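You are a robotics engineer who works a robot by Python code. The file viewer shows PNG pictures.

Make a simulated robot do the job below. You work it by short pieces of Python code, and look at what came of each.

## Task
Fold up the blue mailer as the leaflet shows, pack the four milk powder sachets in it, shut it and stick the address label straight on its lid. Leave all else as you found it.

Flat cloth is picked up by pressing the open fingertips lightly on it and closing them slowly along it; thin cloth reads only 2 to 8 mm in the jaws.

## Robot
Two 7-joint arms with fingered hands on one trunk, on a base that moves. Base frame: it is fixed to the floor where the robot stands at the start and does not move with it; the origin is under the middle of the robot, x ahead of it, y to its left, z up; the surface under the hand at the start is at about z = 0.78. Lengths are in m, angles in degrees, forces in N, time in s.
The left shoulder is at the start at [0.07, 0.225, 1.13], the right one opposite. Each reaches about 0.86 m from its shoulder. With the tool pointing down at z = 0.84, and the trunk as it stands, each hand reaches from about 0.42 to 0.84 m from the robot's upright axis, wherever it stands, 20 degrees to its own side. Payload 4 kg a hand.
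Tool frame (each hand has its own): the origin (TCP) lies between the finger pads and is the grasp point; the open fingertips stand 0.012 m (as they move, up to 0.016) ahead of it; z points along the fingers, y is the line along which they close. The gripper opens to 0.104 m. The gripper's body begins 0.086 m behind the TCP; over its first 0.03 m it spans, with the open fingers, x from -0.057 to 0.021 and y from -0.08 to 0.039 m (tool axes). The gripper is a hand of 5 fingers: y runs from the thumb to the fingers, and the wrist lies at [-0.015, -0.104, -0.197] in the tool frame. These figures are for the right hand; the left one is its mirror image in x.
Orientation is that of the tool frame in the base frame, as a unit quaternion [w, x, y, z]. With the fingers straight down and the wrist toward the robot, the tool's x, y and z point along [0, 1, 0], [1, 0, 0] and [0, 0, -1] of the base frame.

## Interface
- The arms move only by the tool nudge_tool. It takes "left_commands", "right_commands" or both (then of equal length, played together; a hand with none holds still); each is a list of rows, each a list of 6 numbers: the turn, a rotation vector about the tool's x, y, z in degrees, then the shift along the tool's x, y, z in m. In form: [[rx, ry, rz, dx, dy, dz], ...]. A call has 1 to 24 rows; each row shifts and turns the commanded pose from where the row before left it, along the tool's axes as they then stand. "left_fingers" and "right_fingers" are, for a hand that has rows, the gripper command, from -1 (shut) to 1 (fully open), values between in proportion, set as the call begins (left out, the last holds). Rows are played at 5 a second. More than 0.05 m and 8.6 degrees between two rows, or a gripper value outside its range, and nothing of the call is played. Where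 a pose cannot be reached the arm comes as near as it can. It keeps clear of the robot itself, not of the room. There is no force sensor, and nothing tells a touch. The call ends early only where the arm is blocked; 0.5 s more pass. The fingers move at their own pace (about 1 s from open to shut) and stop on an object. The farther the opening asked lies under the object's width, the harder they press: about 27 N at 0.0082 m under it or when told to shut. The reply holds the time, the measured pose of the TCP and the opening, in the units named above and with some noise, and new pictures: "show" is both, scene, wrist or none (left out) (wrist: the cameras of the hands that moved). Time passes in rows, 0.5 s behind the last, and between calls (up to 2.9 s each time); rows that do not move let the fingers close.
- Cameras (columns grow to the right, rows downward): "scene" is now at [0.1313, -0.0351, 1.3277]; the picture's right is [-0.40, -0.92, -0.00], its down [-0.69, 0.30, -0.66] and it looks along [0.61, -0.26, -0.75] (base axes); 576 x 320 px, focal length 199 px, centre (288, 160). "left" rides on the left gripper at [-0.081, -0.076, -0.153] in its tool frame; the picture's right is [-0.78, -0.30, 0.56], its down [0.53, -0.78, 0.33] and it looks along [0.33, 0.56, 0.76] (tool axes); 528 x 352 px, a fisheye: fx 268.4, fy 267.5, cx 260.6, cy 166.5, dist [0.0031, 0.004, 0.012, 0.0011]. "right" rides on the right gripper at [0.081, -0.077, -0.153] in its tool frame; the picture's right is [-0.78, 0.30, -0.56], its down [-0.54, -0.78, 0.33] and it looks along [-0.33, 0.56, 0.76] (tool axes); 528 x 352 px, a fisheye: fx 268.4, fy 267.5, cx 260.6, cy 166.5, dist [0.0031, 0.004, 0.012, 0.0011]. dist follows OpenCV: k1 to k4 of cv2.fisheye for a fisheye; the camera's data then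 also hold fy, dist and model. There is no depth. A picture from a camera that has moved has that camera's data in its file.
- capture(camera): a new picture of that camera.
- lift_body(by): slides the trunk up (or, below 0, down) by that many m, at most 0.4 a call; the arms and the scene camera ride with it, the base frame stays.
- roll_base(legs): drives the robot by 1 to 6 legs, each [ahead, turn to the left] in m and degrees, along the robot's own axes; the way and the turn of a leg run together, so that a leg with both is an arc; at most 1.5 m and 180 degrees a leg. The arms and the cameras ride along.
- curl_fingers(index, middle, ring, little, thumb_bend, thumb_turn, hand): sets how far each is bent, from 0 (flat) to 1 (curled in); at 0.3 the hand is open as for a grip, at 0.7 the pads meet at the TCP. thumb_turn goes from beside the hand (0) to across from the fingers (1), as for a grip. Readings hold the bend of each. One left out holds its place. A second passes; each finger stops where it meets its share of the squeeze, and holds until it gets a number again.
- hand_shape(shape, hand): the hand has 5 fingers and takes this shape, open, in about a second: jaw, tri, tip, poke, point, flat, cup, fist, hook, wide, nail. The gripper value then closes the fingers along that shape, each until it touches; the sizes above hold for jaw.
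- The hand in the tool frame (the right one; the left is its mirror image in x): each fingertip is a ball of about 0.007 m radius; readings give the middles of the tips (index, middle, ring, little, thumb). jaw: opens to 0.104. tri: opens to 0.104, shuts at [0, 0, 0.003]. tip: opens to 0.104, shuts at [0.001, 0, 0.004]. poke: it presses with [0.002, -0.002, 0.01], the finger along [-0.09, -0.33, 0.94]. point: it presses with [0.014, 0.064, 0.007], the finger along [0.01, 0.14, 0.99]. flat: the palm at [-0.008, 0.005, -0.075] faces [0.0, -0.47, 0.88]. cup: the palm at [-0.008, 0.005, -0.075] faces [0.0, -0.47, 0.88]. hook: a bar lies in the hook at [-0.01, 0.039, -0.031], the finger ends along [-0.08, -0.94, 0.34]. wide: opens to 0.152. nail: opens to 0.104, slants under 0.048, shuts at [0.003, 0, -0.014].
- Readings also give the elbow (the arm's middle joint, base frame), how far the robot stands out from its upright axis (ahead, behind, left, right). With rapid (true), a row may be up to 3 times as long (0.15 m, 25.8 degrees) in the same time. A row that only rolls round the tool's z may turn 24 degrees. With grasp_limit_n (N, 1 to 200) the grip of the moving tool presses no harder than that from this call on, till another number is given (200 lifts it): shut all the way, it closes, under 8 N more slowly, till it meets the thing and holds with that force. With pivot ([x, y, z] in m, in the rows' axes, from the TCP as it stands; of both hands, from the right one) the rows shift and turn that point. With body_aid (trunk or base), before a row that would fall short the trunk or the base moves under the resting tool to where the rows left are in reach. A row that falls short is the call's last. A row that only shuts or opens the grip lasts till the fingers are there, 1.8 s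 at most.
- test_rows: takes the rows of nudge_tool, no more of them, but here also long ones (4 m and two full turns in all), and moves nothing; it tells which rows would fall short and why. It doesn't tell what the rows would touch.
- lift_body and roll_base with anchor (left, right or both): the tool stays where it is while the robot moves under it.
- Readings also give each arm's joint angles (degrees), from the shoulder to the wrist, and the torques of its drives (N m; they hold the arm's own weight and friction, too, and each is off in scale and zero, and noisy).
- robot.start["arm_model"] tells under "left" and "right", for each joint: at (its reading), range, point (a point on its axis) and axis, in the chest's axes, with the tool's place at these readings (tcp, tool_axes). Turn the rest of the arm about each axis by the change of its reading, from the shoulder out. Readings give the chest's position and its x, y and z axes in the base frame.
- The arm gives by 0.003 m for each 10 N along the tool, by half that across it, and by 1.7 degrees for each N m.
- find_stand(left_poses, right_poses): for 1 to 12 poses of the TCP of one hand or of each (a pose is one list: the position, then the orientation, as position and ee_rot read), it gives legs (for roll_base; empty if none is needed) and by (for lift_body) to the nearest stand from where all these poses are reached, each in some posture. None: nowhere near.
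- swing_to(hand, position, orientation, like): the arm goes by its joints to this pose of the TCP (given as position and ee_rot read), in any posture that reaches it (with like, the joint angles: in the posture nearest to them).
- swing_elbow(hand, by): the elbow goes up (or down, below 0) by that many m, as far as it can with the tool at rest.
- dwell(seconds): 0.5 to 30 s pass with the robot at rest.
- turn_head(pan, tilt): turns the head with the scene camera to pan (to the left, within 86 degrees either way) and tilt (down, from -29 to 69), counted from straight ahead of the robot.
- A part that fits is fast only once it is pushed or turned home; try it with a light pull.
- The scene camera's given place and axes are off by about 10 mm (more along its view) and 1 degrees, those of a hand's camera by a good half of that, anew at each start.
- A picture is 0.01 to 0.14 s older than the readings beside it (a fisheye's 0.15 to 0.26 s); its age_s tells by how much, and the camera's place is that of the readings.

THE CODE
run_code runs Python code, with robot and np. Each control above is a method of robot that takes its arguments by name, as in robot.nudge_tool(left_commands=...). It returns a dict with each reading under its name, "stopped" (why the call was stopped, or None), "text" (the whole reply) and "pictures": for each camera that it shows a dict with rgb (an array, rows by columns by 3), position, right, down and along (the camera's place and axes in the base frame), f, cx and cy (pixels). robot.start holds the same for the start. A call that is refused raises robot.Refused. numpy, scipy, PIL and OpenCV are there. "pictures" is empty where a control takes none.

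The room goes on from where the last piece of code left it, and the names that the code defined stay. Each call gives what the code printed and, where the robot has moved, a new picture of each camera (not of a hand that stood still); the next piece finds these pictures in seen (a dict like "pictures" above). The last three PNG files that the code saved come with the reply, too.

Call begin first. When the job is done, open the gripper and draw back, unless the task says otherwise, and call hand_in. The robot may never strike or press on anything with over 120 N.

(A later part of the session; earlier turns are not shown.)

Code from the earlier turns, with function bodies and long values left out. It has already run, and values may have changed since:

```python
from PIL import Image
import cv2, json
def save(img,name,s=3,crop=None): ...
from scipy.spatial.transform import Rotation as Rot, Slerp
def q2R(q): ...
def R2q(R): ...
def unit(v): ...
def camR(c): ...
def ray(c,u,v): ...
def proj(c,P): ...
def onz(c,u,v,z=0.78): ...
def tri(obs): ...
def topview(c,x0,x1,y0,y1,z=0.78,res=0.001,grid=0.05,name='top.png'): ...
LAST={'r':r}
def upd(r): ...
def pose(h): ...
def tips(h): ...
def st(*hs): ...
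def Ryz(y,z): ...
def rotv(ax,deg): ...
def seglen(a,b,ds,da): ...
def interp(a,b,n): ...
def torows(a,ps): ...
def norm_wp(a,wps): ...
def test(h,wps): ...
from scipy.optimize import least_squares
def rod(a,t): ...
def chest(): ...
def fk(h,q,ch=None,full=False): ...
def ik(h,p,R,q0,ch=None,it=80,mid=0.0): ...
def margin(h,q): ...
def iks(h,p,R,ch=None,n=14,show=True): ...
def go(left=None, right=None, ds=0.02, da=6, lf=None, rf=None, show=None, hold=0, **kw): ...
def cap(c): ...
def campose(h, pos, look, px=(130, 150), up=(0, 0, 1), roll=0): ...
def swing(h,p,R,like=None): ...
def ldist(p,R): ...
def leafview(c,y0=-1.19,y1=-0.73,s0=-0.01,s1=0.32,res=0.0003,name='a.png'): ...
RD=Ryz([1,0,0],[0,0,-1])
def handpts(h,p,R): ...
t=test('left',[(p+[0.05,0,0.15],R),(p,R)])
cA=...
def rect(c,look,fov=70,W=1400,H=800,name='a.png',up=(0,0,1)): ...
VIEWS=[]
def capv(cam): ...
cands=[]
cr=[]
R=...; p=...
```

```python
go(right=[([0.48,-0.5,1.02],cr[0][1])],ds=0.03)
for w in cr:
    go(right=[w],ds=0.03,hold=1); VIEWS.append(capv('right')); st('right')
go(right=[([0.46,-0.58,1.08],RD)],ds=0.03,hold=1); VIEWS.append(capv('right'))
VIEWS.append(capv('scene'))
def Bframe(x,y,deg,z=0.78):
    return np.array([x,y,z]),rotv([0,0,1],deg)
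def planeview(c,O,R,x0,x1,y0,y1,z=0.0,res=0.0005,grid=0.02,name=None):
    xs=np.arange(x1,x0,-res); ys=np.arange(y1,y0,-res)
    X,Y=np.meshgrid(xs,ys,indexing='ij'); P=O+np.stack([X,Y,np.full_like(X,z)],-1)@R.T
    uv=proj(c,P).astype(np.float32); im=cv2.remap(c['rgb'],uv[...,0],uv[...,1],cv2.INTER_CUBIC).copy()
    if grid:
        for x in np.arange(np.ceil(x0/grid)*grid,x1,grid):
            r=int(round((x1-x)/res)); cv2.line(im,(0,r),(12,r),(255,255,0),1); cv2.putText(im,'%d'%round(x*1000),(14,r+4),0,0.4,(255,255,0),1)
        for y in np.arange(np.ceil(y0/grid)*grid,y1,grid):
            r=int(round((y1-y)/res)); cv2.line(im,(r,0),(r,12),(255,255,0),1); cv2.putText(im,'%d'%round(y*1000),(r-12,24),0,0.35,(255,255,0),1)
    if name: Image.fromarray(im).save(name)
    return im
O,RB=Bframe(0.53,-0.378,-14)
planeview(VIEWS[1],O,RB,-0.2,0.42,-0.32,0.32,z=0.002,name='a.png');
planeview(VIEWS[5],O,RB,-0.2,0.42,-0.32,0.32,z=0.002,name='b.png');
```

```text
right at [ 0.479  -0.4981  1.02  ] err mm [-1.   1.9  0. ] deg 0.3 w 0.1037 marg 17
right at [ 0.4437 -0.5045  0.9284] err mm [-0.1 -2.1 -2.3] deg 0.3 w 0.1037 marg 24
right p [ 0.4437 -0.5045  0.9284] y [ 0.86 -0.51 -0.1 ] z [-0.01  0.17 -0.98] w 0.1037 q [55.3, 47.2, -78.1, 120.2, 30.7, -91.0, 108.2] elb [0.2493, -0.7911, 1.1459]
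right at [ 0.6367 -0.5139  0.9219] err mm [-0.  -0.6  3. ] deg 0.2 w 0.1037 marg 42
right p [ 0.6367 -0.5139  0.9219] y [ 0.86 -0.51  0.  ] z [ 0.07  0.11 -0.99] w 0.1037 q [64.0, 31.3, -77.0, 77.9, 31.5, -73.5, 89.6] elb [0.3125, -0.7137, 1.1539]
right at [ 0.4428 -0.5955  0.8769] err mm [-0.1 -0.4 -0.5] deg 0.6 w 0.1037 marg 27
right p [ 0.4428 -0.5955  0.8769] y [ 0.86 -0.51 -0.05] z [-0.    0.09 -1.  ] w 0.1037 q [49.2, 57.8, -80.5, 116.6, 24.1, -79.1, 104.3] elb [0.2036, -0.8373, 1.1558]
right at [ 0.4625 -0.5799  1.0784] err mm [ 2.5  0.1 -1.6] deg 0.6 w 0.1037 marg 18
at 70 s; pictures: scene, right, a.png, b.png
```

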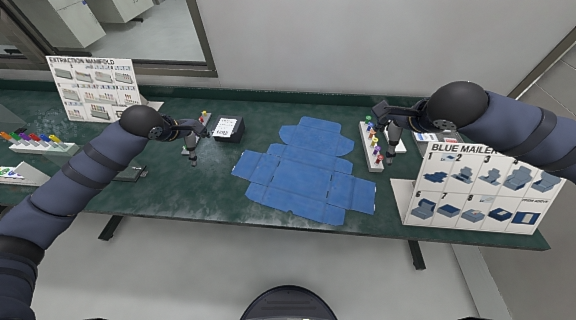

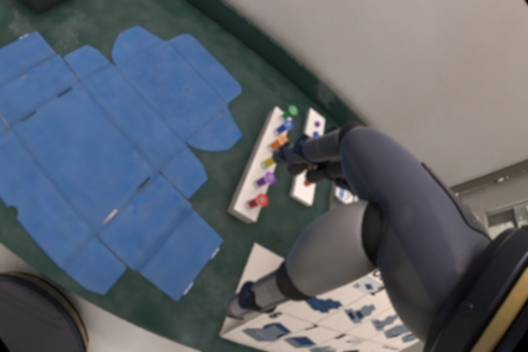

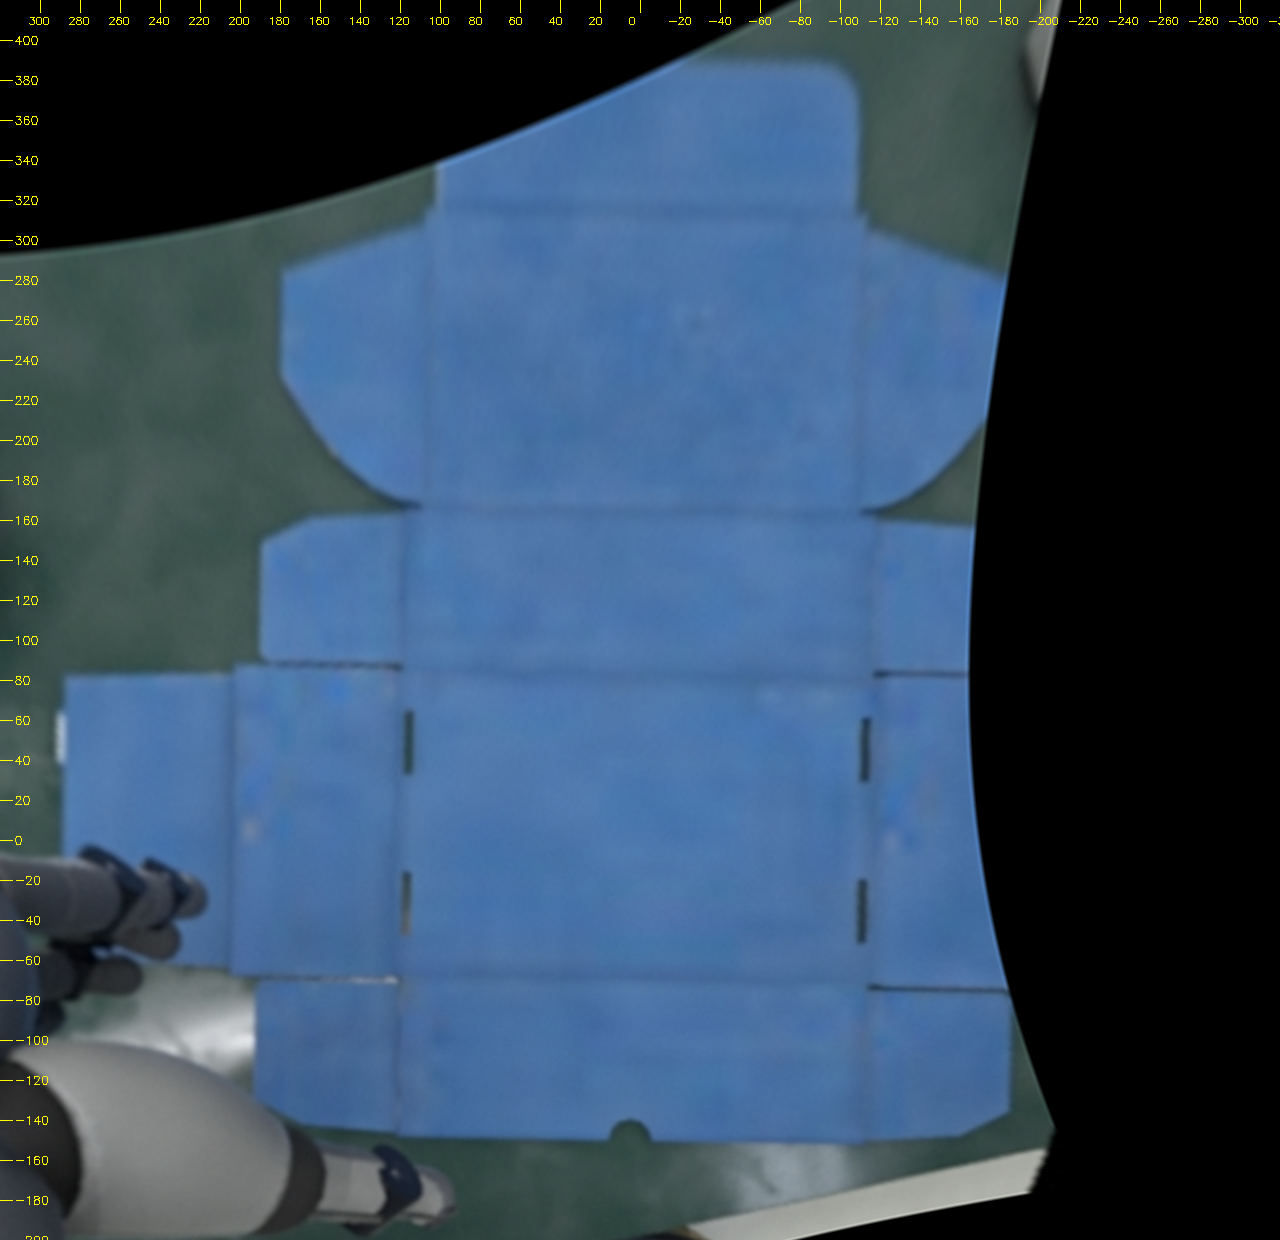

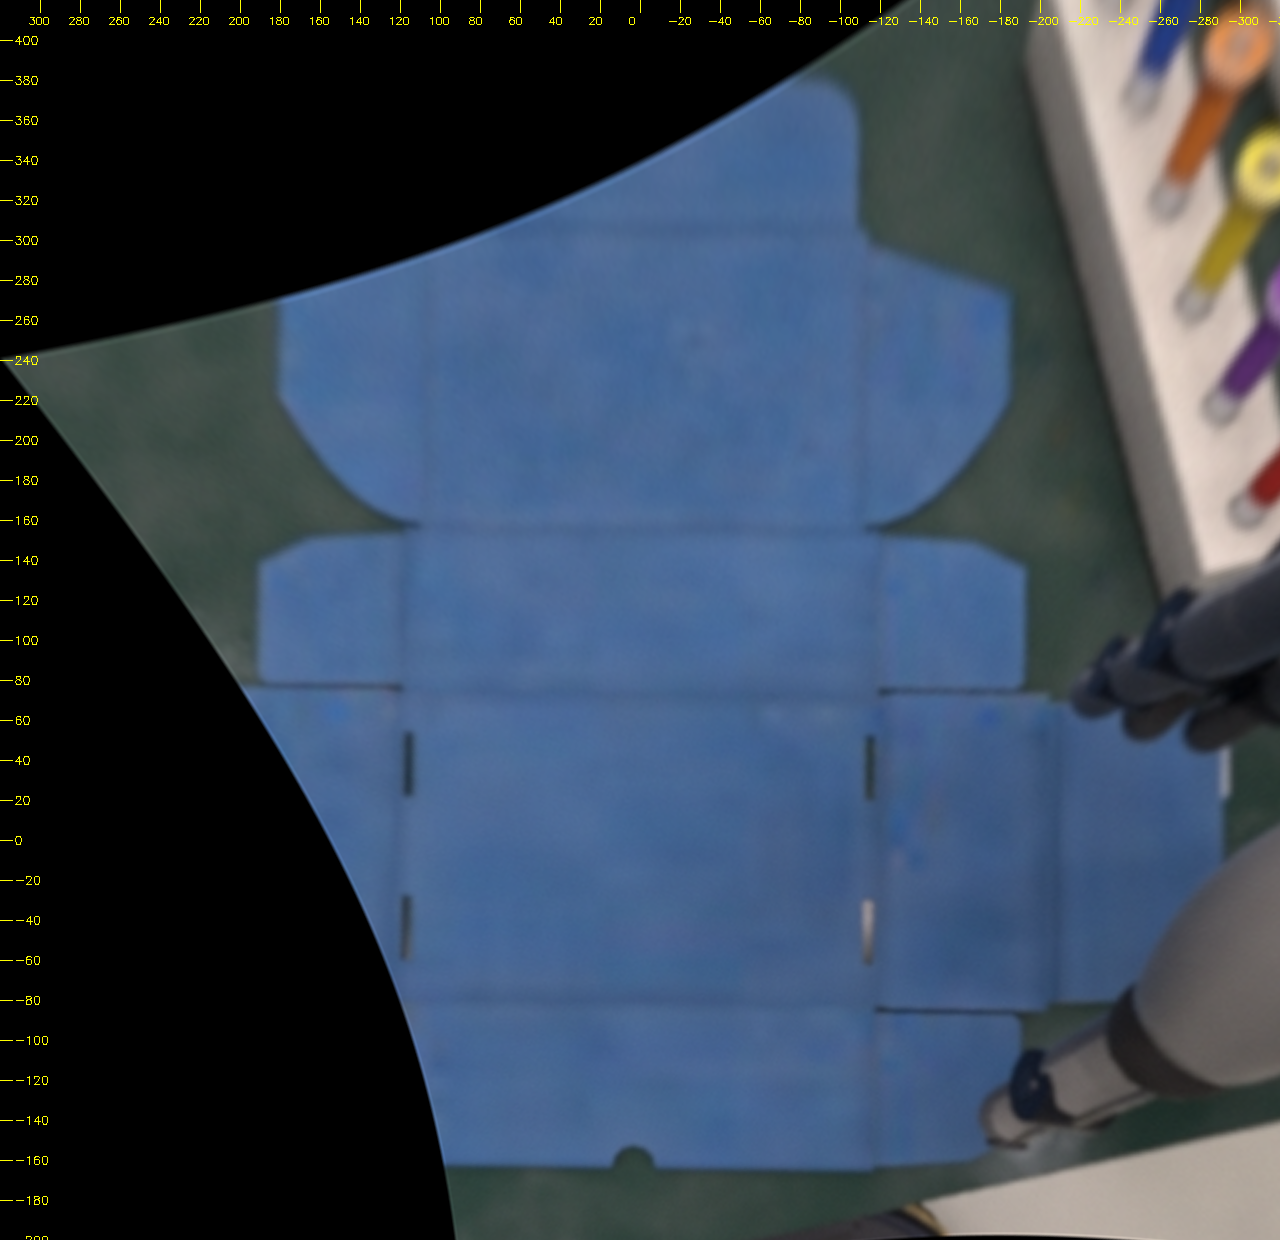

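```python
DIM=dict(a=76.5,b=120.,Hf=82.,wb=118.,e=73.,e0=3.,Hs=84.,so=78.5,st=6.,Hi=81.,si=74.,Hb=82.5,Ld=149.,lw=109.5,D=73.5,T=76.,tw=106.,sy=115.,sx=40.5)
def panels(d=None):
    d=d or DIM; a,b=d['a'],d['b']; P={}
    # name: (parent, hinge point, hinge axis (fold upward positive), polygon, free edges)
    P['base']=(None,None,None,[(-a,-b),(-a,b),(a,b),(a,-b)],[])
    wb=d['wb']; xf=-a-d['Hf']; xb=a+d['Hb']
    P['F']=('base',(-a,0),(0,1,0),[(-a,-wb),(-a,wb),(xf,wb),(xf,11),(xf+7,8),(xf+10.5,0),(xf+7,-8),(xf,-11),(xf,-wb)],[2,7])
    P['B']=('base',(a,0),(0,-1,0),[(a,-wb),(a,wb),(xb,wb),(xb,-wb)],[])
    xl=xb+d['Ld']; lw=d['lw']; tw=d['tw']; xt=xl+d['T']
    P['L']=('B',(xb,0),(0,-1,0),[(xb,-lw),(xb,lw),(xl,lw),(xl,-lw)],[])
    P['T']=('L',(xl,0),(0,-1,0),[(xl,tw),(xt-22,tw),(xt-7,tw-6),(xt,tw-22),(xt,-tw+22),(xt-7,-tw+6),(xt-22,-tw),(xl,-tw)],[0,3,6])
    for n,s in (('l',1),('r',-1)):
        e=wb+d['e']; e0=d['e0']
        P['EF'+n]=('F',(0,s*wb),(s,0,0),[(-a-e0,s*wb),(-a-e0-1,s*e),(xf+16,s*e),(xf+3.5,s*(e-24)),(xf+1.5,s*wb)],[1,2,3])
        P['EB'+n]=('B',(0,s*wb),(s,0,0),[(a+e0,s*wb),(a+e0+1,s*e),(xb-17,s*e),(xb-4.5,s*(e-24)),(xb-2.5,s*wb)],[1,2,3])
        y1=b+d['Hs']; y2=y1+d['st']; y3=y2+d['Hi']; so=d['so']; si=d['si']
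        P['S'+n]=('base',(0,s*b),(s,0,0),[(-so,s*b),(-so,s*y1),(so,s*y1),(so,s*b)],[])
        P['M'+n]=('S'+n,(0,s*y1),(s,0,0),[(-si,s*y1),(-si,s*y2),(si,s*y2),(si,s*y1)],[])
        P['I'+n]=('M'+n,(0,s*y2),(s,0,0),[(-si,s*y2),(-si,s*y3),(-24,s*y3),(24,s*y3),(si,s*y3),(si,s*y2)],[0,2,4])
        yd=lw+d['D']
        P['D'+n]=('L',(0,s*lw),(s,0,0),[(xb+1,s*lw),(xb+7,s*(lw+22)),(xb+26,s*(lw+46)),(xb+64,s*yd),(xl-30,s*yd),(xl-7,s*lw)],[2,3,4])
    return P
def ptf(P,ang,O,R):
    T={}
    for n,(par,hp,ax,poly,fe) in P.items():
        if par is None: T[n]=(R,np.array(O,float)); continue
        Rp,tp=T[par]; Ri=rod(np.array(ax,float),np.radians(ang.get(n,0))); h=np.array([hp[0],hp[1],0])/1000
        T[n]=(Rp@Ri,tp+Rp@(h-Ri@h))
    return T
def ppt(T,n,x,y,z=0): return T[n][1]+T[n][0]@(np.array([x,y,z])/1000)
CAL={k:np.zeros(6) for k in ('left','right','scene')}
def cal(c,C=None):
    if c.get('cald') or 'cam' not in c: return c
    k=(C or CAL)[c['cam']]; Rc=camR(c); o=dict(c); o['position']=np.array(c['position'])+Rc@k[:3]
    Rn=Rc@Rot.from_rotvec(k[3:]).as_matrix(); o['right'],o['down'],o['along']=Rn.T; o['cald']=True; return o
def edgepts(P,T,step=12,d=None):
    out=[];tan=[]
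    for n,(par,hp,ax,poly,fe) in P.items():
        for i in fe:
            A=np.array(poly[i]);B=np.array(poly[(i+1)%len(poly)]); A0=np.array(P0[n][3][i]);B0=np.array(P0[n][3][(i+1)%len(poly)])
            k=max(1,int(np.linalg.norm(B0-A0)/step)); cen=np.mean(poly,0); nn=unit([-(B-A)[1],(B-A)[0]]); nn=nn*np.sign(nn@(A-cen))
            for t in (np.arange(k)+1)/(k+1):
                q=A+(B-A)*t; out.append(ppt(T,n,*q)); tan.append((T[n][0]@np.r_[unit(B-A),0],T[n][0]@np.r_[nn,0]))
    return np.array(out),np.array(tan)
P0=panels()
from scipy.ndimage import map_coordinates
def measure(c,X,tan,rng=8):
    im=c['rgb'].astype(float); Bm=im[...,2]-im[...,1]; u=proj(c,X); t=proj(c,X+tan[:,0]*1e-3)-u; t/=np.linalg.norm(t,axis=1)[:,None]
    n=np.stack([-t[:,1],t[:,0]],1); n*=np.sign(((proj(c,X+tan[:,1]*1e-3)-u)*n).sum(1))[:,None]
    s=np.arange(-rng-3,rng+3.01,0.25); res=[]; H,W=Bm.shape
    for i in range(len(X)):
        pts=u[i]+s[:,None]*n[i]
        if pts.min()<2 or pts[:,0].max()>W-3 or pts[:,1].max()>H-3: continue
        v=np.mean([map_coordinates(Bm,(pts+o*t[i]).T[::-1],order=1) for o in (-1,0,1)],0)
        g=v[:-16]-v[16:]; j=np.argmax(g)+8
        if j<12 or j>len(s)-13: continue
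        hi,lo=v[j-12],v[j+12]
        if hi<38 or lo>3: continue
        seg=v[j-12:j+13]; pos=s[j-12]+0.25*(np.clip((seg-lo)/(hi-lo),0,1).sum()-0.5)
        res.append((i,u[i]+pos*n[i],n[i]))
    return res
def slots(d): return np.array([[sx*d['sx'],sy*d['sy'],0] for sx in (1,-1) for sy in (1,-1)])/1000
def measure_slots(c,X,rng=7):
    im=c['rgb'].astype(float); Bm=cv2.GaussianBlur(im[...,2]-im[...,1],(0,0),0.7); res=[]; H,W=Bm.shape
    for i,u in enumerate(proj(c,X)):
        r=max(7,int(0.028*c['f']/np.linalg.norm(X[i]-c['position'])))
        x0,y0=int(u[0])-r,int(u[1])-r
        if x0<0 or y0<0 or x0+2*r>=W or y0+2*r>=H: continue
        w=Bm[y0:y0+2*r+1,x0:x0+2*r+1]; m=np.median(w); k=np.clip(m-w-12,0,20)
        if (k>0).mean()>0.12 or k.sum()<100 or k[0].sum()+k[-1].sum()+k[:,0].sum()+k[:,-1].sum()>10: continue
        yy,xx=np.mgrid[:2*r+1,:2*r+1]; res.append((i,np.array([x0+(k*xx).sum()/k.sum(),y0+(k*yy).sum()/k.sum()])))
    return res
dk=['Hf','e','Hi','si','Hb','Ld','D','T','tw','sy','sx']; ak=['F','B','L','T','EFl','EFr','EBl','EBr','Sl','Sr','Il','Ir','Dl','Dr']
def unpack(x):
    C={k:x[6*i:6*i+6]*[1e-3,1e-3,1e-3,np.pi/180,np.pi/180,np.pi/180] for i,k in enumerate(('left','right','scene'))}
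    O=np.array([0.53,-0.378,0.782])+x[18:21]*1e-3; R=rotv([0,0,1],-14+x[21])
    d=dict(DIM); 
    for i,k in enumerate(dk): d[k]+=x[22+i]
    ang={k:x[22+len(dk)+i] for i,k in enumerate(ak)}
    return C,O,R,d,ang
x=np.zeros(22+len(dk)+len(ak)); sig=np.r_[[4,4,4,.5,.5,.5]*2,[8,8,12,1,1,1],[50,50,5,10],[3]*len(dk),[4]*len(ak)]
for it,rng in enumerate((12,8,4,3)):
    C,O,R,d,ang=unpack(x); P=panels(d); X,tn=edgepts(P,ptf(P,ang,O,R))
    M=[measure(cal(c,C),X,tn,rng if c['cam']!='scene' else max(2,rng//2)) for c in VIEWS]; MS=[measure_slots(cal(c,C),O+slots(d)@R.T) if j>0 and c['cam']!='scene' else [] for j,c in enumerate(VIEWS)]
    def fun(x,parts=False):
        C,O,R,d,ang=unpack(x); P=panels(d); X,_=edgepts(P,ptf(P,ang,O,R)); out=[]; XS=O+slots(d)@R.T
        for c,m,ms in zip(VIEWS,M,MS):
            cc=cal(c,C); u=proj(cc,X); e=[(u[i]-q)@n for i,q,n in m]; us=proj(cc,XS)
            for i,q in ms: e+=list(2*(us[i]-q))
            out.append(np.array(e))
        return out if parts else np.r_[np.concatenate(out),x/sig]
    x=least_squares(fun,x,loss='soft_l1',f_scale=0.7,max_nfev=12).x
    print([(len(e),round(float(np.median(abs(e))),2)) for e in fun(x,True)],[len(m) for m in MS])
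C,O,R,d,ang=unpack(x); print(x[:18].reshape(3,6).round(2),O,x[21]-14,{k:round(d[k],1) for k in dk},{k:round(v,1) for k,v in ang.items()})
```

```text
[(108, 0.21), (67, 0.33), (56, 0.2), (63, 0.38), (54, 0.37), (57, 0.28), (58, 0.46), (37, 1.13), (119, 0.25), (132, 0.13)] [0, 3, 1, 1, 2, 3, 0, 2, 4, 0]
[(105, 0.21), (72, 0.29), (60, 0.24), (72, 0.4), (55, 0.38), (63, 0.24), (57, 0.38), (39, 1.2), (119, 0.22), (133, 0.13)] [0, 4, 1, 2, 2, 3, 0, 1, 4, 0]
[(105, 0.21), (75, 0.28), (63, 0.23), (72, 0.4), (57, 0.39), (64, 0.23), (57, 0.4), (40, 1.35), (119, 0.2), (133, 0.13)] [0, 4, 1, 2, 2, 3, 0, 1, 4, 0]
[(105, 0.21), (75, 0.28), (64, 0.23), (72, 0.38), (57, 0.4), (64, 0.22), (58, 0.4), (40, 1.35), (119, 0.22), (133, 0.13)] [0, 4, 1, 2, 2, 3, 0, 1, 4, 0]
[[-6.39  2.89 -4.84 -0.17 -0.13 -0.08]
 [-6.96 -5.64  0.27  0.03  0.12  0.34]
 [-2.07  4.15  0.61  0.27  0.1   0.63]] [ 0.5309 -0.3721  0.786 ] -14.85773424972134 {'Hf': np.float64(80.1), 'e': np.float64(71.0), 'Hi': np.float64(77.2), 'si': np.float64(72.4), 'Hb': np.float64(81.5), 'Ld': np.float64(149.4), 'D': np.float64(72.1), 'T': np.float64(76.2), 'tw': np.float64(104.5), 'sy': np.float64(113.7), 'sx': np.float64(40.4)} {'F': np.float64(-1.4), 'B': np.float64(-0.5), 'L': np.float64(0.9), 'T': np.float64(-1.0), 'EFl': np.float64(2.2), 'EFr': np.float64(-0.5), 'EBl': np.float64(0.4), 'EBr': np.float64(-0.9), 'Sl': np.float64(0.1), 'Sr': np.float64(-1.6), 'Il': np.float64(-0.1), 'Ir': np.float64(1.3), 'Dl': np.float64(-0.0), 'Dr': np.float64(-1.7)}
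at 70 s; pictures: none, as the robot has not moved
```

```python
CAL=C; DIM=d; BOX=dict(O=O,R=R,ang={})
def overlay(c,s=3,box=None,pts=None,crop=None,name=None,model=True,tp=True):
    box=box or BOX; c=cal(c); im=np.array(Image.fromarray(c['rgb']).resize((int(c['rgb'].shape[1]*s),int(c['rgb'].shape[0]*s)),Image.BICUBIC))
    f=lambda P:(proj(c,P)+0.5)*s-0.5
    if model:
        P=panels(); T=ptf(P,box['ang'],box['O'],box['R'])
        for n in P:
            poly=np.array(P[n][3]+[P[n][3][0]]); q=np.concatenate([np.linspace(poly[i],poly[i+1],8) for i in range(len(poly)-1)])
            X=np.array([ppt(T,n,*k) for k in q])
            if ((X-c['position'])@c['along']).min()>0.01: cv2.polylines(im,[(f(X)*16).astype(np.int32)],False,(255,255,0),1,cv2.LINE_AA,4)
    allp=list(pts) if pts is not None else []
    if tp: allp+=list(tips('left'))+list(tips('right'))
    for X in allp:
        if (X-c['position'])@c['along']>0.01:
            u=f(X); r=0.007*c['f']/np.linalg.norm(X-c['position'])*s
            if abs(u).max()<1e4: cv2.circle(im,tuple((u*16).astype(int)),int(r*16),(255,60,60),1,cv2.LINE_AA,4)
    if crop: im=im[int(crop[1]*s):int(crop[3]*s),int(crop[0]*s):int(crop[2]*s)]
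    if name: Image.fromarray(im).save(name)
    return im
overlay(VIEWS[8],name='a.png'); overlay(VIEWS[4],name='b.png'); overlay(VIEWS[7],name='c.png',tp=False);
```

```text
at 70 s; pictures: a.png, b.png, c.png
```

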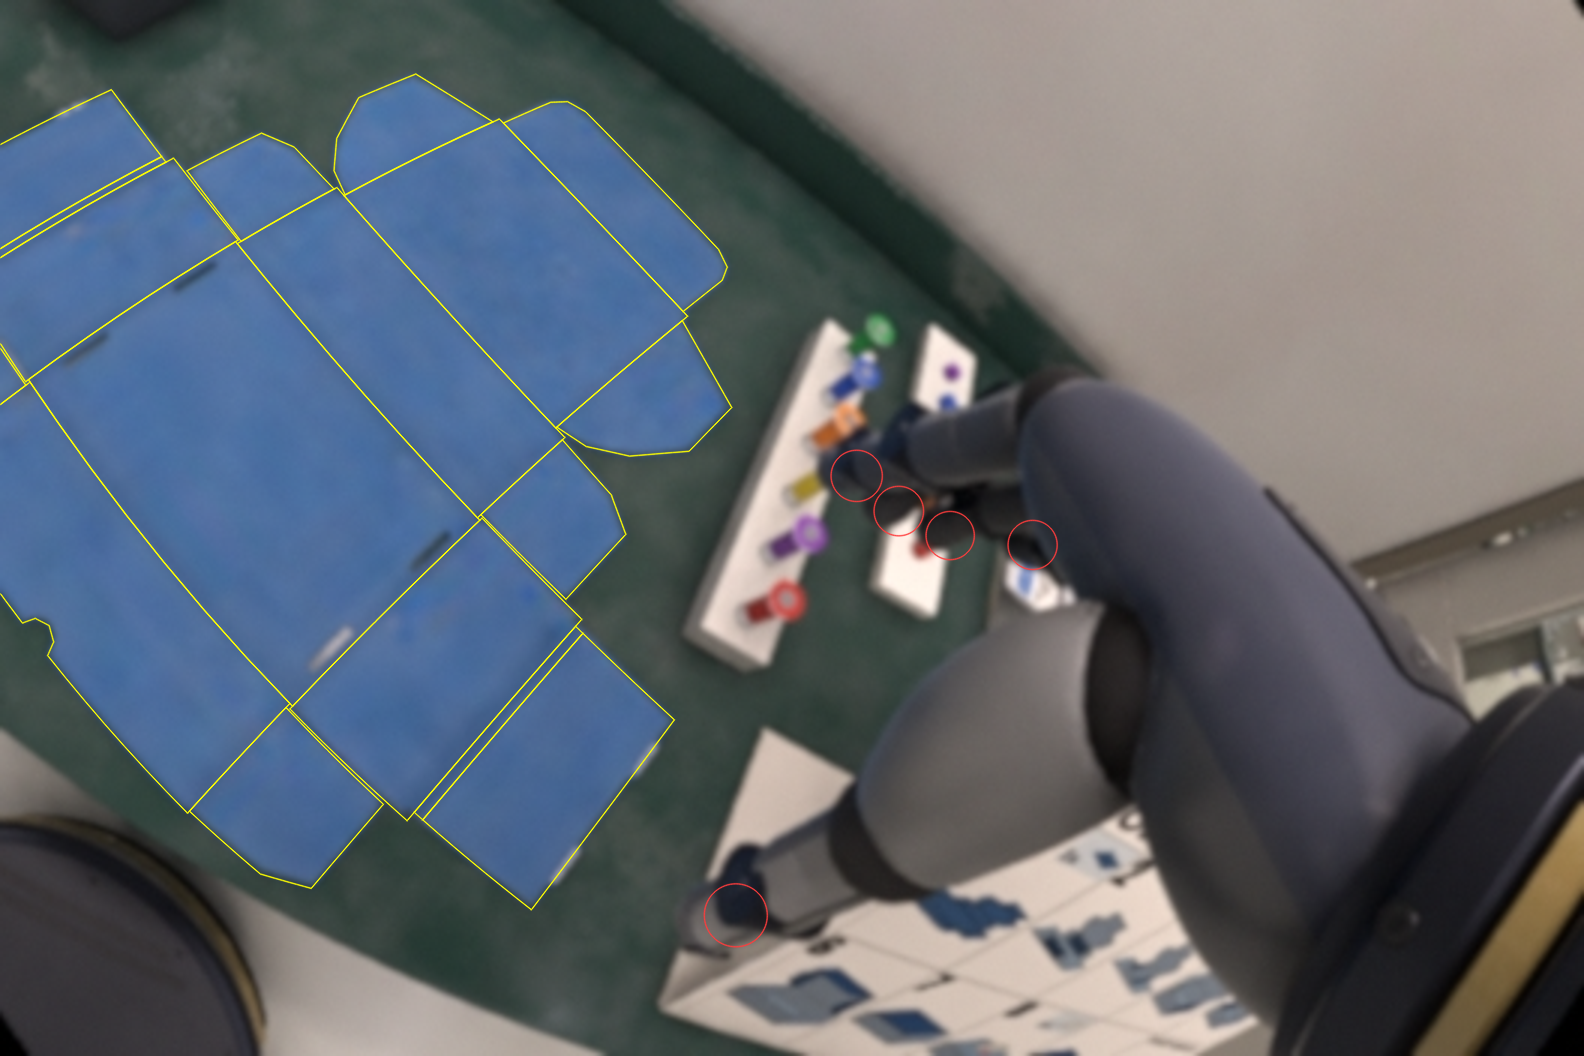

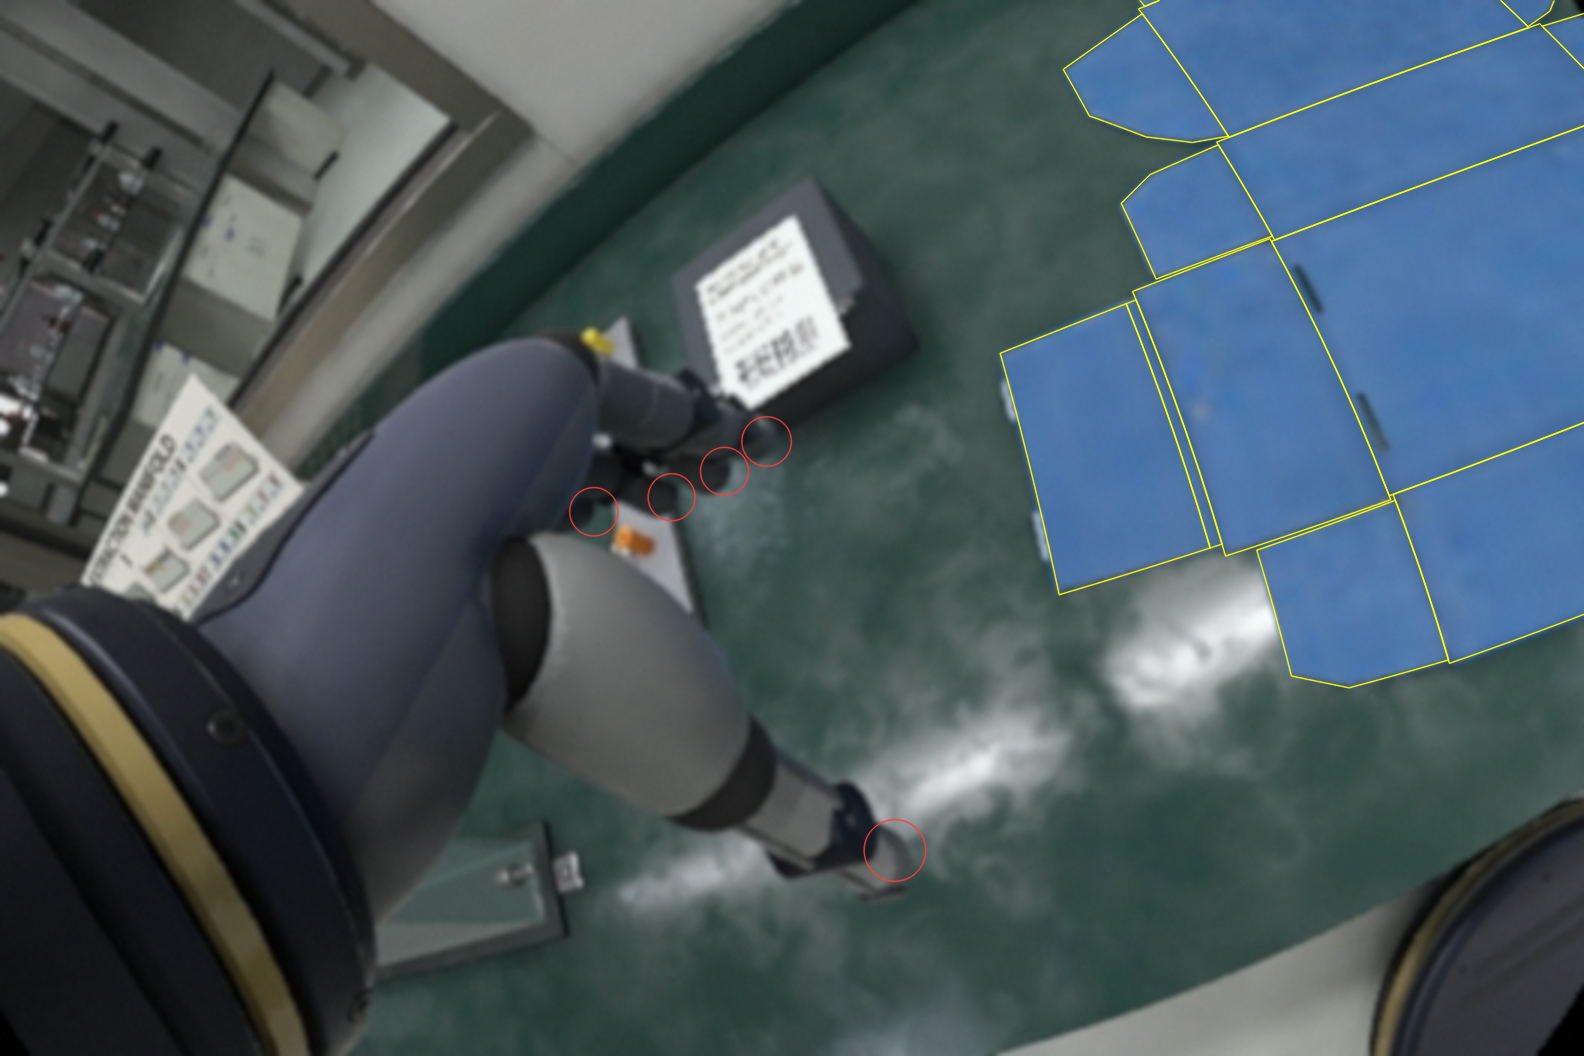

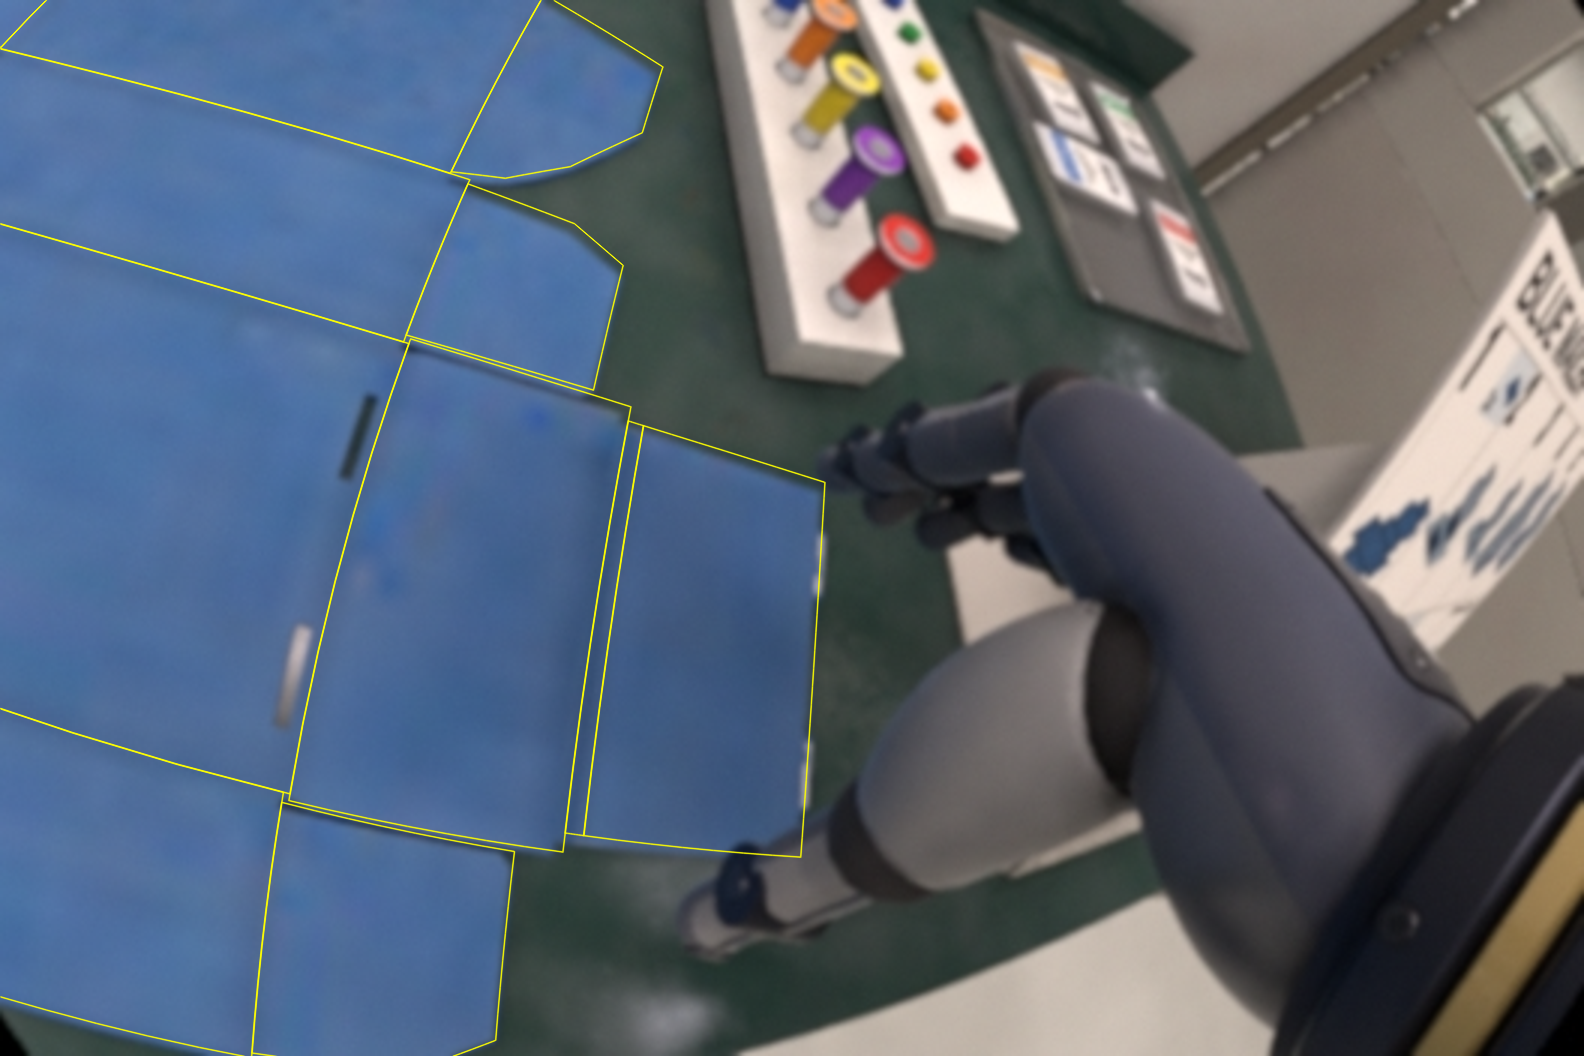

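```python
def tq(h): return np.array(LAST['r'][h+'_joint torques'])
def Fest(h,t0):
    q=np.array(LAST['r'][h+'_joint angles']); pp,RR,pts,axs=fk(h,q,None,True)
    J=np.cross(axs,pp-pts); w=np.array([1,1,1,1,3,3,3.])
    return np.linalg.lstsq(J*w[:,None],-(tq(h)-t0)*w,rcond=None)[0]
def step(h,dw,n=1,**kw):
    p,R=pose(h); d=R.T@np.array(dw,float)/n
    return upd(robot.nudge_tool(**{h+'_commands':[[0,0,0]+[float(v) for v in d]]*n},**kw))
Rz=lambda a:rotv([0,0,1],a)
R1=Rz(-14.9-60)@RD
c0=BOX['O'].copy()
print(test('left',[([c0[0],c0[1],0.9],R1),([c0[0],c0[1],0.79],R1),([0.45,-0.28,0.79],Rz(14.9)@R1)]))
go(left=[([c0[0],c0[1]+0.01,0.9],R1),([c0[0],c0[1]+0.01,0.805],R1)],ds=0.025,hold=1); st('left')
t0=tq('left')
for i in range(7):
    r=step('left',[0,0,-0.002]); F=Fest('left',t0); print(pose('left')[0],tips('left')[:,2],F.round(1),r['left_bend'])
    if F[2]>6: break
```

```text
every row is in reach
left fingertips at the last pose, as now bent (base frame): [[0.47, -0.335, 0.788], [0.485, -0.327, 0.787], [0.5, -0.32, 0.791], [0.512, -0.31, 0.81], [0.417, -0.23, 0.788]]
left at [ 0.5256 -0.3642  0.805 ] err mm [-5.3 -2.1  0. ] deg 0.2 w 0.1038 marg 28
left p [ 0.5256 -0.3642  0.805 ] y [ 0.26 -0.97  0.  ] z [ 0.  0. -1.] w 0.1038 q [46.9, 4.9, -56.9, 52.3, 69.0, -55.8, -51.8] elb [0.2531, -0.0992, 1.0609]
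[ 0.5273 -0.3649  0.802 ] [0.799  0.7982 0.8021 0.8206 0.7997] [ 0.6 -0.9 -0.8] [0.3, 0.3, 0.3, 0.3, 0.3, 0.97]
[ 0.5268 -0.3645  0.8016] [0.7986 0.7978 0.8017 0.8202 0.7993] [-0.3 -0.1  1. ] [0.3, 0.3, 0.3, 0.3, 0.3, 0.97]
[ 0.5272 -0.3643  0.7991] [0.7961 0.7953 0.7992 0.8177 0.7968] [0.5 0.5 0.5] [0.3, 0.3, 0.3, 0.3, 0.3, 0.97]
[ 0.5269 -0.3631  0.7977] [0.7947 0.7939 0.7978 0.8163 0.7954] [ 0.2 -0.4 -0.8] [0.3, 0.3, 0.3, 0.3, 0.3, 0.97]
[ 0.5266 -0.3637  0.7959] [0.7929 0.7921 0.796  0.8145 0.7936] [0.1 0.1 0.4] [0.3, 0.3, 0.3, 0.3, 0.3, 0.97]
[ 0.5267 -0.3629  0.7947] [0.7918 0.7911 0.795  0.8135 0.7923] [0.2 0.4 2.1] [0.3, 0.3, 0.3, 0.3, 0.3, 0.97]
[ 0.5268 -0.363   0.7942] [0.7916 0.7908 0.7947 0.8133 0.7915] [-0.5  0.9  4.5] [0.3, 0.3, 0.3, 0.3, 0.3, 0.97]
at 78 s; pictures: scene, left
```

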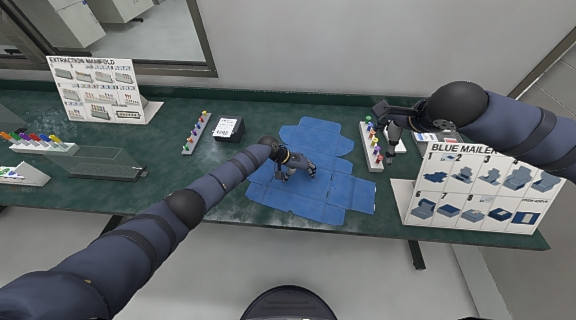

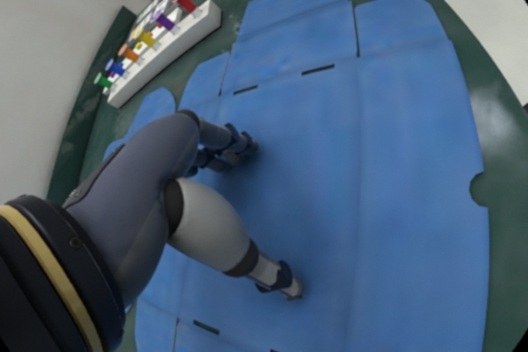

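```python
CMD={'left':(np.array([0.5268,-0.364,0.791]),pose('left')[1]),'right':pose('right')}
def sync(*hs):
    for h in (hs or ('left','right')): CMD[h]=pose(h)
def go(left=None,right=None,ds=0.02,da=6,lf=None,rf=None,show=None,hold=0,quiet=False,**kw):
    W={h:w for h,w in (('left',left),('right',right)) if w is not None}
    A={h:CMD[h] for h in W}; W={h:norm_wp(A[h],W[h]) for h in W}
    n=max(len(w) for w in W.values())
    for h in W: W[h]=W[h]+[W[h][-1]]*(n-len(W[h]))
    P={h:[] for h in W}; cur=dict(A)
    for i in range(n):
        k=max(seglen(cur[h],W[h][i],ds,da) for h in W)
        for h in W: P[h]+=interp(cur[h],W[h][i],k); cur[h]=W[h][i]
    for h in W: P[h]+=[P[h][-1]]*hold
    rows={h:torows(A[h],P[h]) for h in W}; N=len(next(iter(rows.values())))
    for i in range(0,N,24):
        a={h+'_commands':rows[h][i:i+24] for h in W}
        if i==0:
            if lf is not None: a['left_fingers']=lf
            if rf is not None: a['right_fingers']=rf
        if show and i+24>=N: a['show']=show
        r=upd(robot.nudge_tool(**a,**kw))
        for h in W: CMD[h]=P[h][min(i+24,N)-1]
        if r['stopped']:
            print(r['text'][:400]); sync(*W); break
    if not quiet:
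      for h in W:
        p,R=pose(h); e=p-W[h][-1][0]; ea=np.degrees(Rot.from_matrix(R.T@W[h][-1][1]).magnitude())
        print(h,'at',p,'err mm',(e*1000).round(1),'deg %.1f'%ea,'w',r[h+'_width'],'marg %.0f'%margin(h,np.array(r[h+'_joint angles'])))
    return r
def step(h,dw,ds=0.01,**kw): return go(**{h:[(CMD[h][0]+np.array(dw,float),None)]},ds=ds,**kw)
def swing(h,p,R,like=None):
    a=dict(hand=h,position=[float(v) for v in p],orientation=R2q(R))
    if like is not None: a['like']=[float(v) for v in like]
    r=upd(robot.swing_to(**a)); CMD[h]=(np.array(p,float),R); st(h); return r
ZT=0.7815
c=cal(VIEWS[3]); print('disp',onz(c,355/1.7,102/1.7,ZT),onz(c,487/1.7,118/1.7,ZT),'strip',onz(c,230/1.7,180/1.7,ZT),'tank',onz(c,40/1.7,300/1.7,ZT),onz(c,72/1.7,265/1.7,ZT))
c=cal(VIEWS[1]); print('edge',[onz(c,u/1.7,v/1.7,ZT) for u,v in [(260,482),(450,535),(700,568),(870,570)]])
c=cal(VIEWS[8]); print('edge',[onz(c,u/3,v/3,ZT) for u,v in [(0,733),(300,945),(430,1030)]],'rack',onz(c,686/3,637/3,ZT),onz(c,748/3,671/3,ZT),'leaf',onz(c,765/3,730/3,ZT),onz(c,659/3,1003/3,ZT))
```

```text
disp [0.723  0.0408 0.7815] [ 0.7153 -0.0773  0.7815] strip [0.6258 0.1244 0.7815] tank [0.4796 0.2973 0.7815] [0.5211 0.2712 0.7815]
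edge [array([ 0.3373, -0.0335,  0.7815]), array([ 0.3366, -0.199 ,  0.7815]), array([ 0.3319, -0.3772,  0.7815]), array([ 0.3259, -0.5197,  0.7815])]
edge [array([ 0.3292, -0.3411,  0.7815]), array([ 0.3155, -0.5266,  0.7815]), array([ 0.3008, -0.6067,  0.7815])] rack [ 0.5809 -0.6578  0.7815] [ 0.582  -0.7072  0.7815] leaf [ 0.551  -0.7337  0.7815] [ 0.361  -0.728   0.7815]
at 78 s; pictures: none, as the robot has not moved
```

```python
def moved(pR,O0,O1,deg):
    Rr=Rz(deg); return (np.array(O1)+Rr@(pR[0]-np.array(O0)),Rr@pR[1])
O0=BOX['O'].copy(); 
w1=moved(CMD['left'],O0,[0.49,-0.35,O0[2]],7)
go(left=[w1],ds=0.008,da=2,hold=1); print(Fest('left',t0))
overlay(capv('scene'),box=dict(O=np.array([0.49,-0.35,O0[2]]),R=Rz(-7.9),ang={}),s=5,crop=(180,90,420,260),name='a.png');
```

```text
left at [ 0.4865 -0.3423  0.7941] err mm [1.5 0.1 3.1] deg 0.1 w 0.104 marg 37
[ 1.4367 -2.2126  5.3091]
at 80 s; pictures: scene, left, a.png
```

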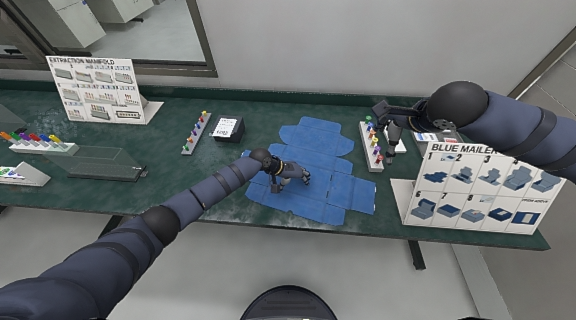

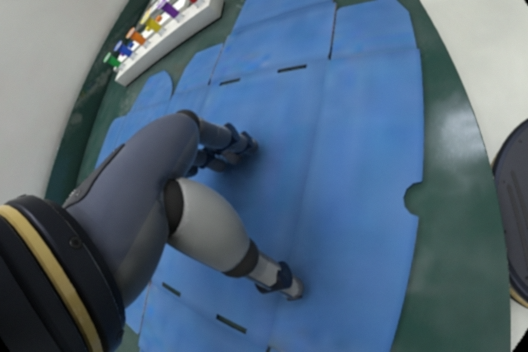

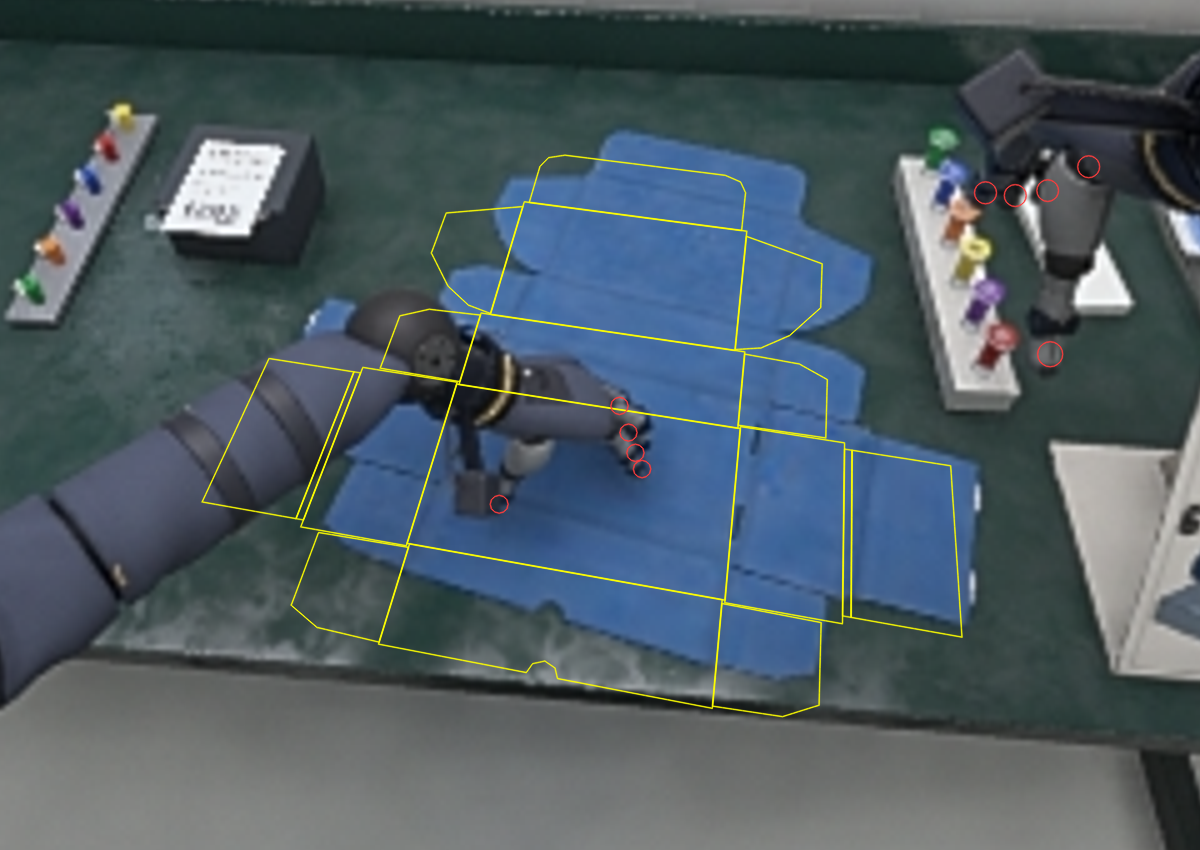

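```python
go(left=[(CMD['left'][0]+[0,0,0.1],None),([0.48,-0.05,1.0],RD)],ds=0.03)
# right hand side-on to the head camera
Rs=Ryz([0,1,0],[0.75,0,0.66])
cands=[([0.42,-0.42,1.30],Ryz([0.5,0.3,0.8],[0,1,-0.35])),([0.40,-0.36,1.25],Ryz([0.75,0,0.66],[0,1,0]))]
for w in cands: print(test('right',[([0.45,-0.5,1.15],RD),w]).split('\n')[0])
TIPS={}
for b in (0,0.1,0.2,0.3,0.4,0.5,0.6,0.7,0.8,0.9,1.0):
    r=upd(robot.curl_fingers(hand='right',index=b,middle=b,ring=b,little=b,thumb_bend=0,thumb_turn=0)); TIPS[b]=np.array(r['right_fingertips']); print(b,r['right_bend'],r['right_fingertips'])
```

```text
left at [ 0.481  -0.0502  1.003 ] err mm [ 1.  -0.2  3. ] deg 0.4 w 0.1035 marg 32
every row is in reach
every row is in reach
0 [0.19, 0.06, 0.0, 0.18, 0.04, 0.64] [[0.009, 0.0723, -0.0037], [-0.0099, 0.0978, -0.0141], [-0.0333, 0.0982, -0.0237], [-0.0488, 0.0647, -0.0242], [0.0517, -0.0769, -0.0189]]
0.1 [0.09, 0.1, 0.1, 0.09, 0.18, 0.26] [[0.0108, 0.085, -0.0129], [-0.0102, 0.0922, -0.0081], [-0.0309, 0.0871, -0.0124], [-0.0494, 0.0709, -0.0299], [0.0945, -0.058, -0.0509]]
0.2 [0.2, 0.2, 0.2, 0.19, 0.03, 0.0] [[0.0066, 0.0724, -0.0027], [-0.0108, 0.0762, 0.0011], [-0.0284, 0.0737, -0.0043], [-0.0459, 0.064, -0.0236], [0.1073, -0.0448, -0.0892]]
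0.3 [0.31, 0.3, 0.3, 0.29, 0.03, 0.0] [[0.0064, 0.0567, 0.0034], [-0.0107, 0.0601, 0.0036], [-0.0286, 0.0586, -0.0004], [-0.0442, 0.0577, -0.019], [0.1073, -0.0448, -0.0892]]
0.4 [0.31, 0.39, 0.4, 0.39, 0.03, 0.0] [[0.0063, 0.0591, 0.0035], [-0.0112, 0.0469, 0.0038], [-0.0274, 0.0462, 0.0], [-0.0425, 0.0481, -0.0156], [0.1073, -0.0448, -0.0892]]
0.5 [0.5, 0.5, 0.5, 0.41, 0.03, 0.0] [[0.0058, 0.0335, 0.0041], [-0.0112, 0.0338, 0.0039], [-0.027, 0.0337, -0.0003], [-0.0444, 0.045, -0.0141], [0.1073, -0.0448, -0.0892]]
0.6 [0.6, 0.6, 0.6, 0.47, 0.03, 0.0] [[0.0058, 0.0199, 0.004], [-0.011, 0.0196, 0.0033], [-0.0272, 0.0211, 0.0], [-0.0455, 0.0365, -0.0114], [0.1073, -0.0448, -0.0892]]
0.7 [0.69, 0.7, 0.7, 0.55, 0.03, 0.0] [[0.0064, 0.0067, 0.004], [-0.0108, 0.007, 0.0045], [-0.0282, 0.0067, -0.0005], [-0.0418, 0.0236, -0.009], [0.1073, -0.0448, -0.0892]]
0.8 [0.77, 0.8, 0.79, 0.6, 0.03, 0.0] [[0.0045, -0.0077, -0.008], [-0.0101, -0.0097, -0.0165], [-0.0251, -0.0111, -0.0154], [-0.0411, 0.0172, -0.0091], [0.1073, -0.0448, -0.0892]]
0.9 [0.86, 0.9, 0.89, 0.67, 0.03, 0.0] [[0.0046, -0.0168, -0.0289], [-0.0091, -0.0132, -0.0387], [-0.024, -0.0161, -0.0417], [-0.0413, 0.0082, -0.0095], [0.1073, -0.0448, -0.0892]]
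1.0 [0.95, 1.0, 1.0, 0.73, 0.03, 0.0] [[0.0056, -0.0127, -0.0487], [-0.0097, -0.0069, -0.0562], [-0.0247, -0.0098, -0.0628], [-0.0403, -0.0027, -0.0133], [0.1073, -0.0448, -0.0892]]
at 97 s; pictures: scene, right, left
```

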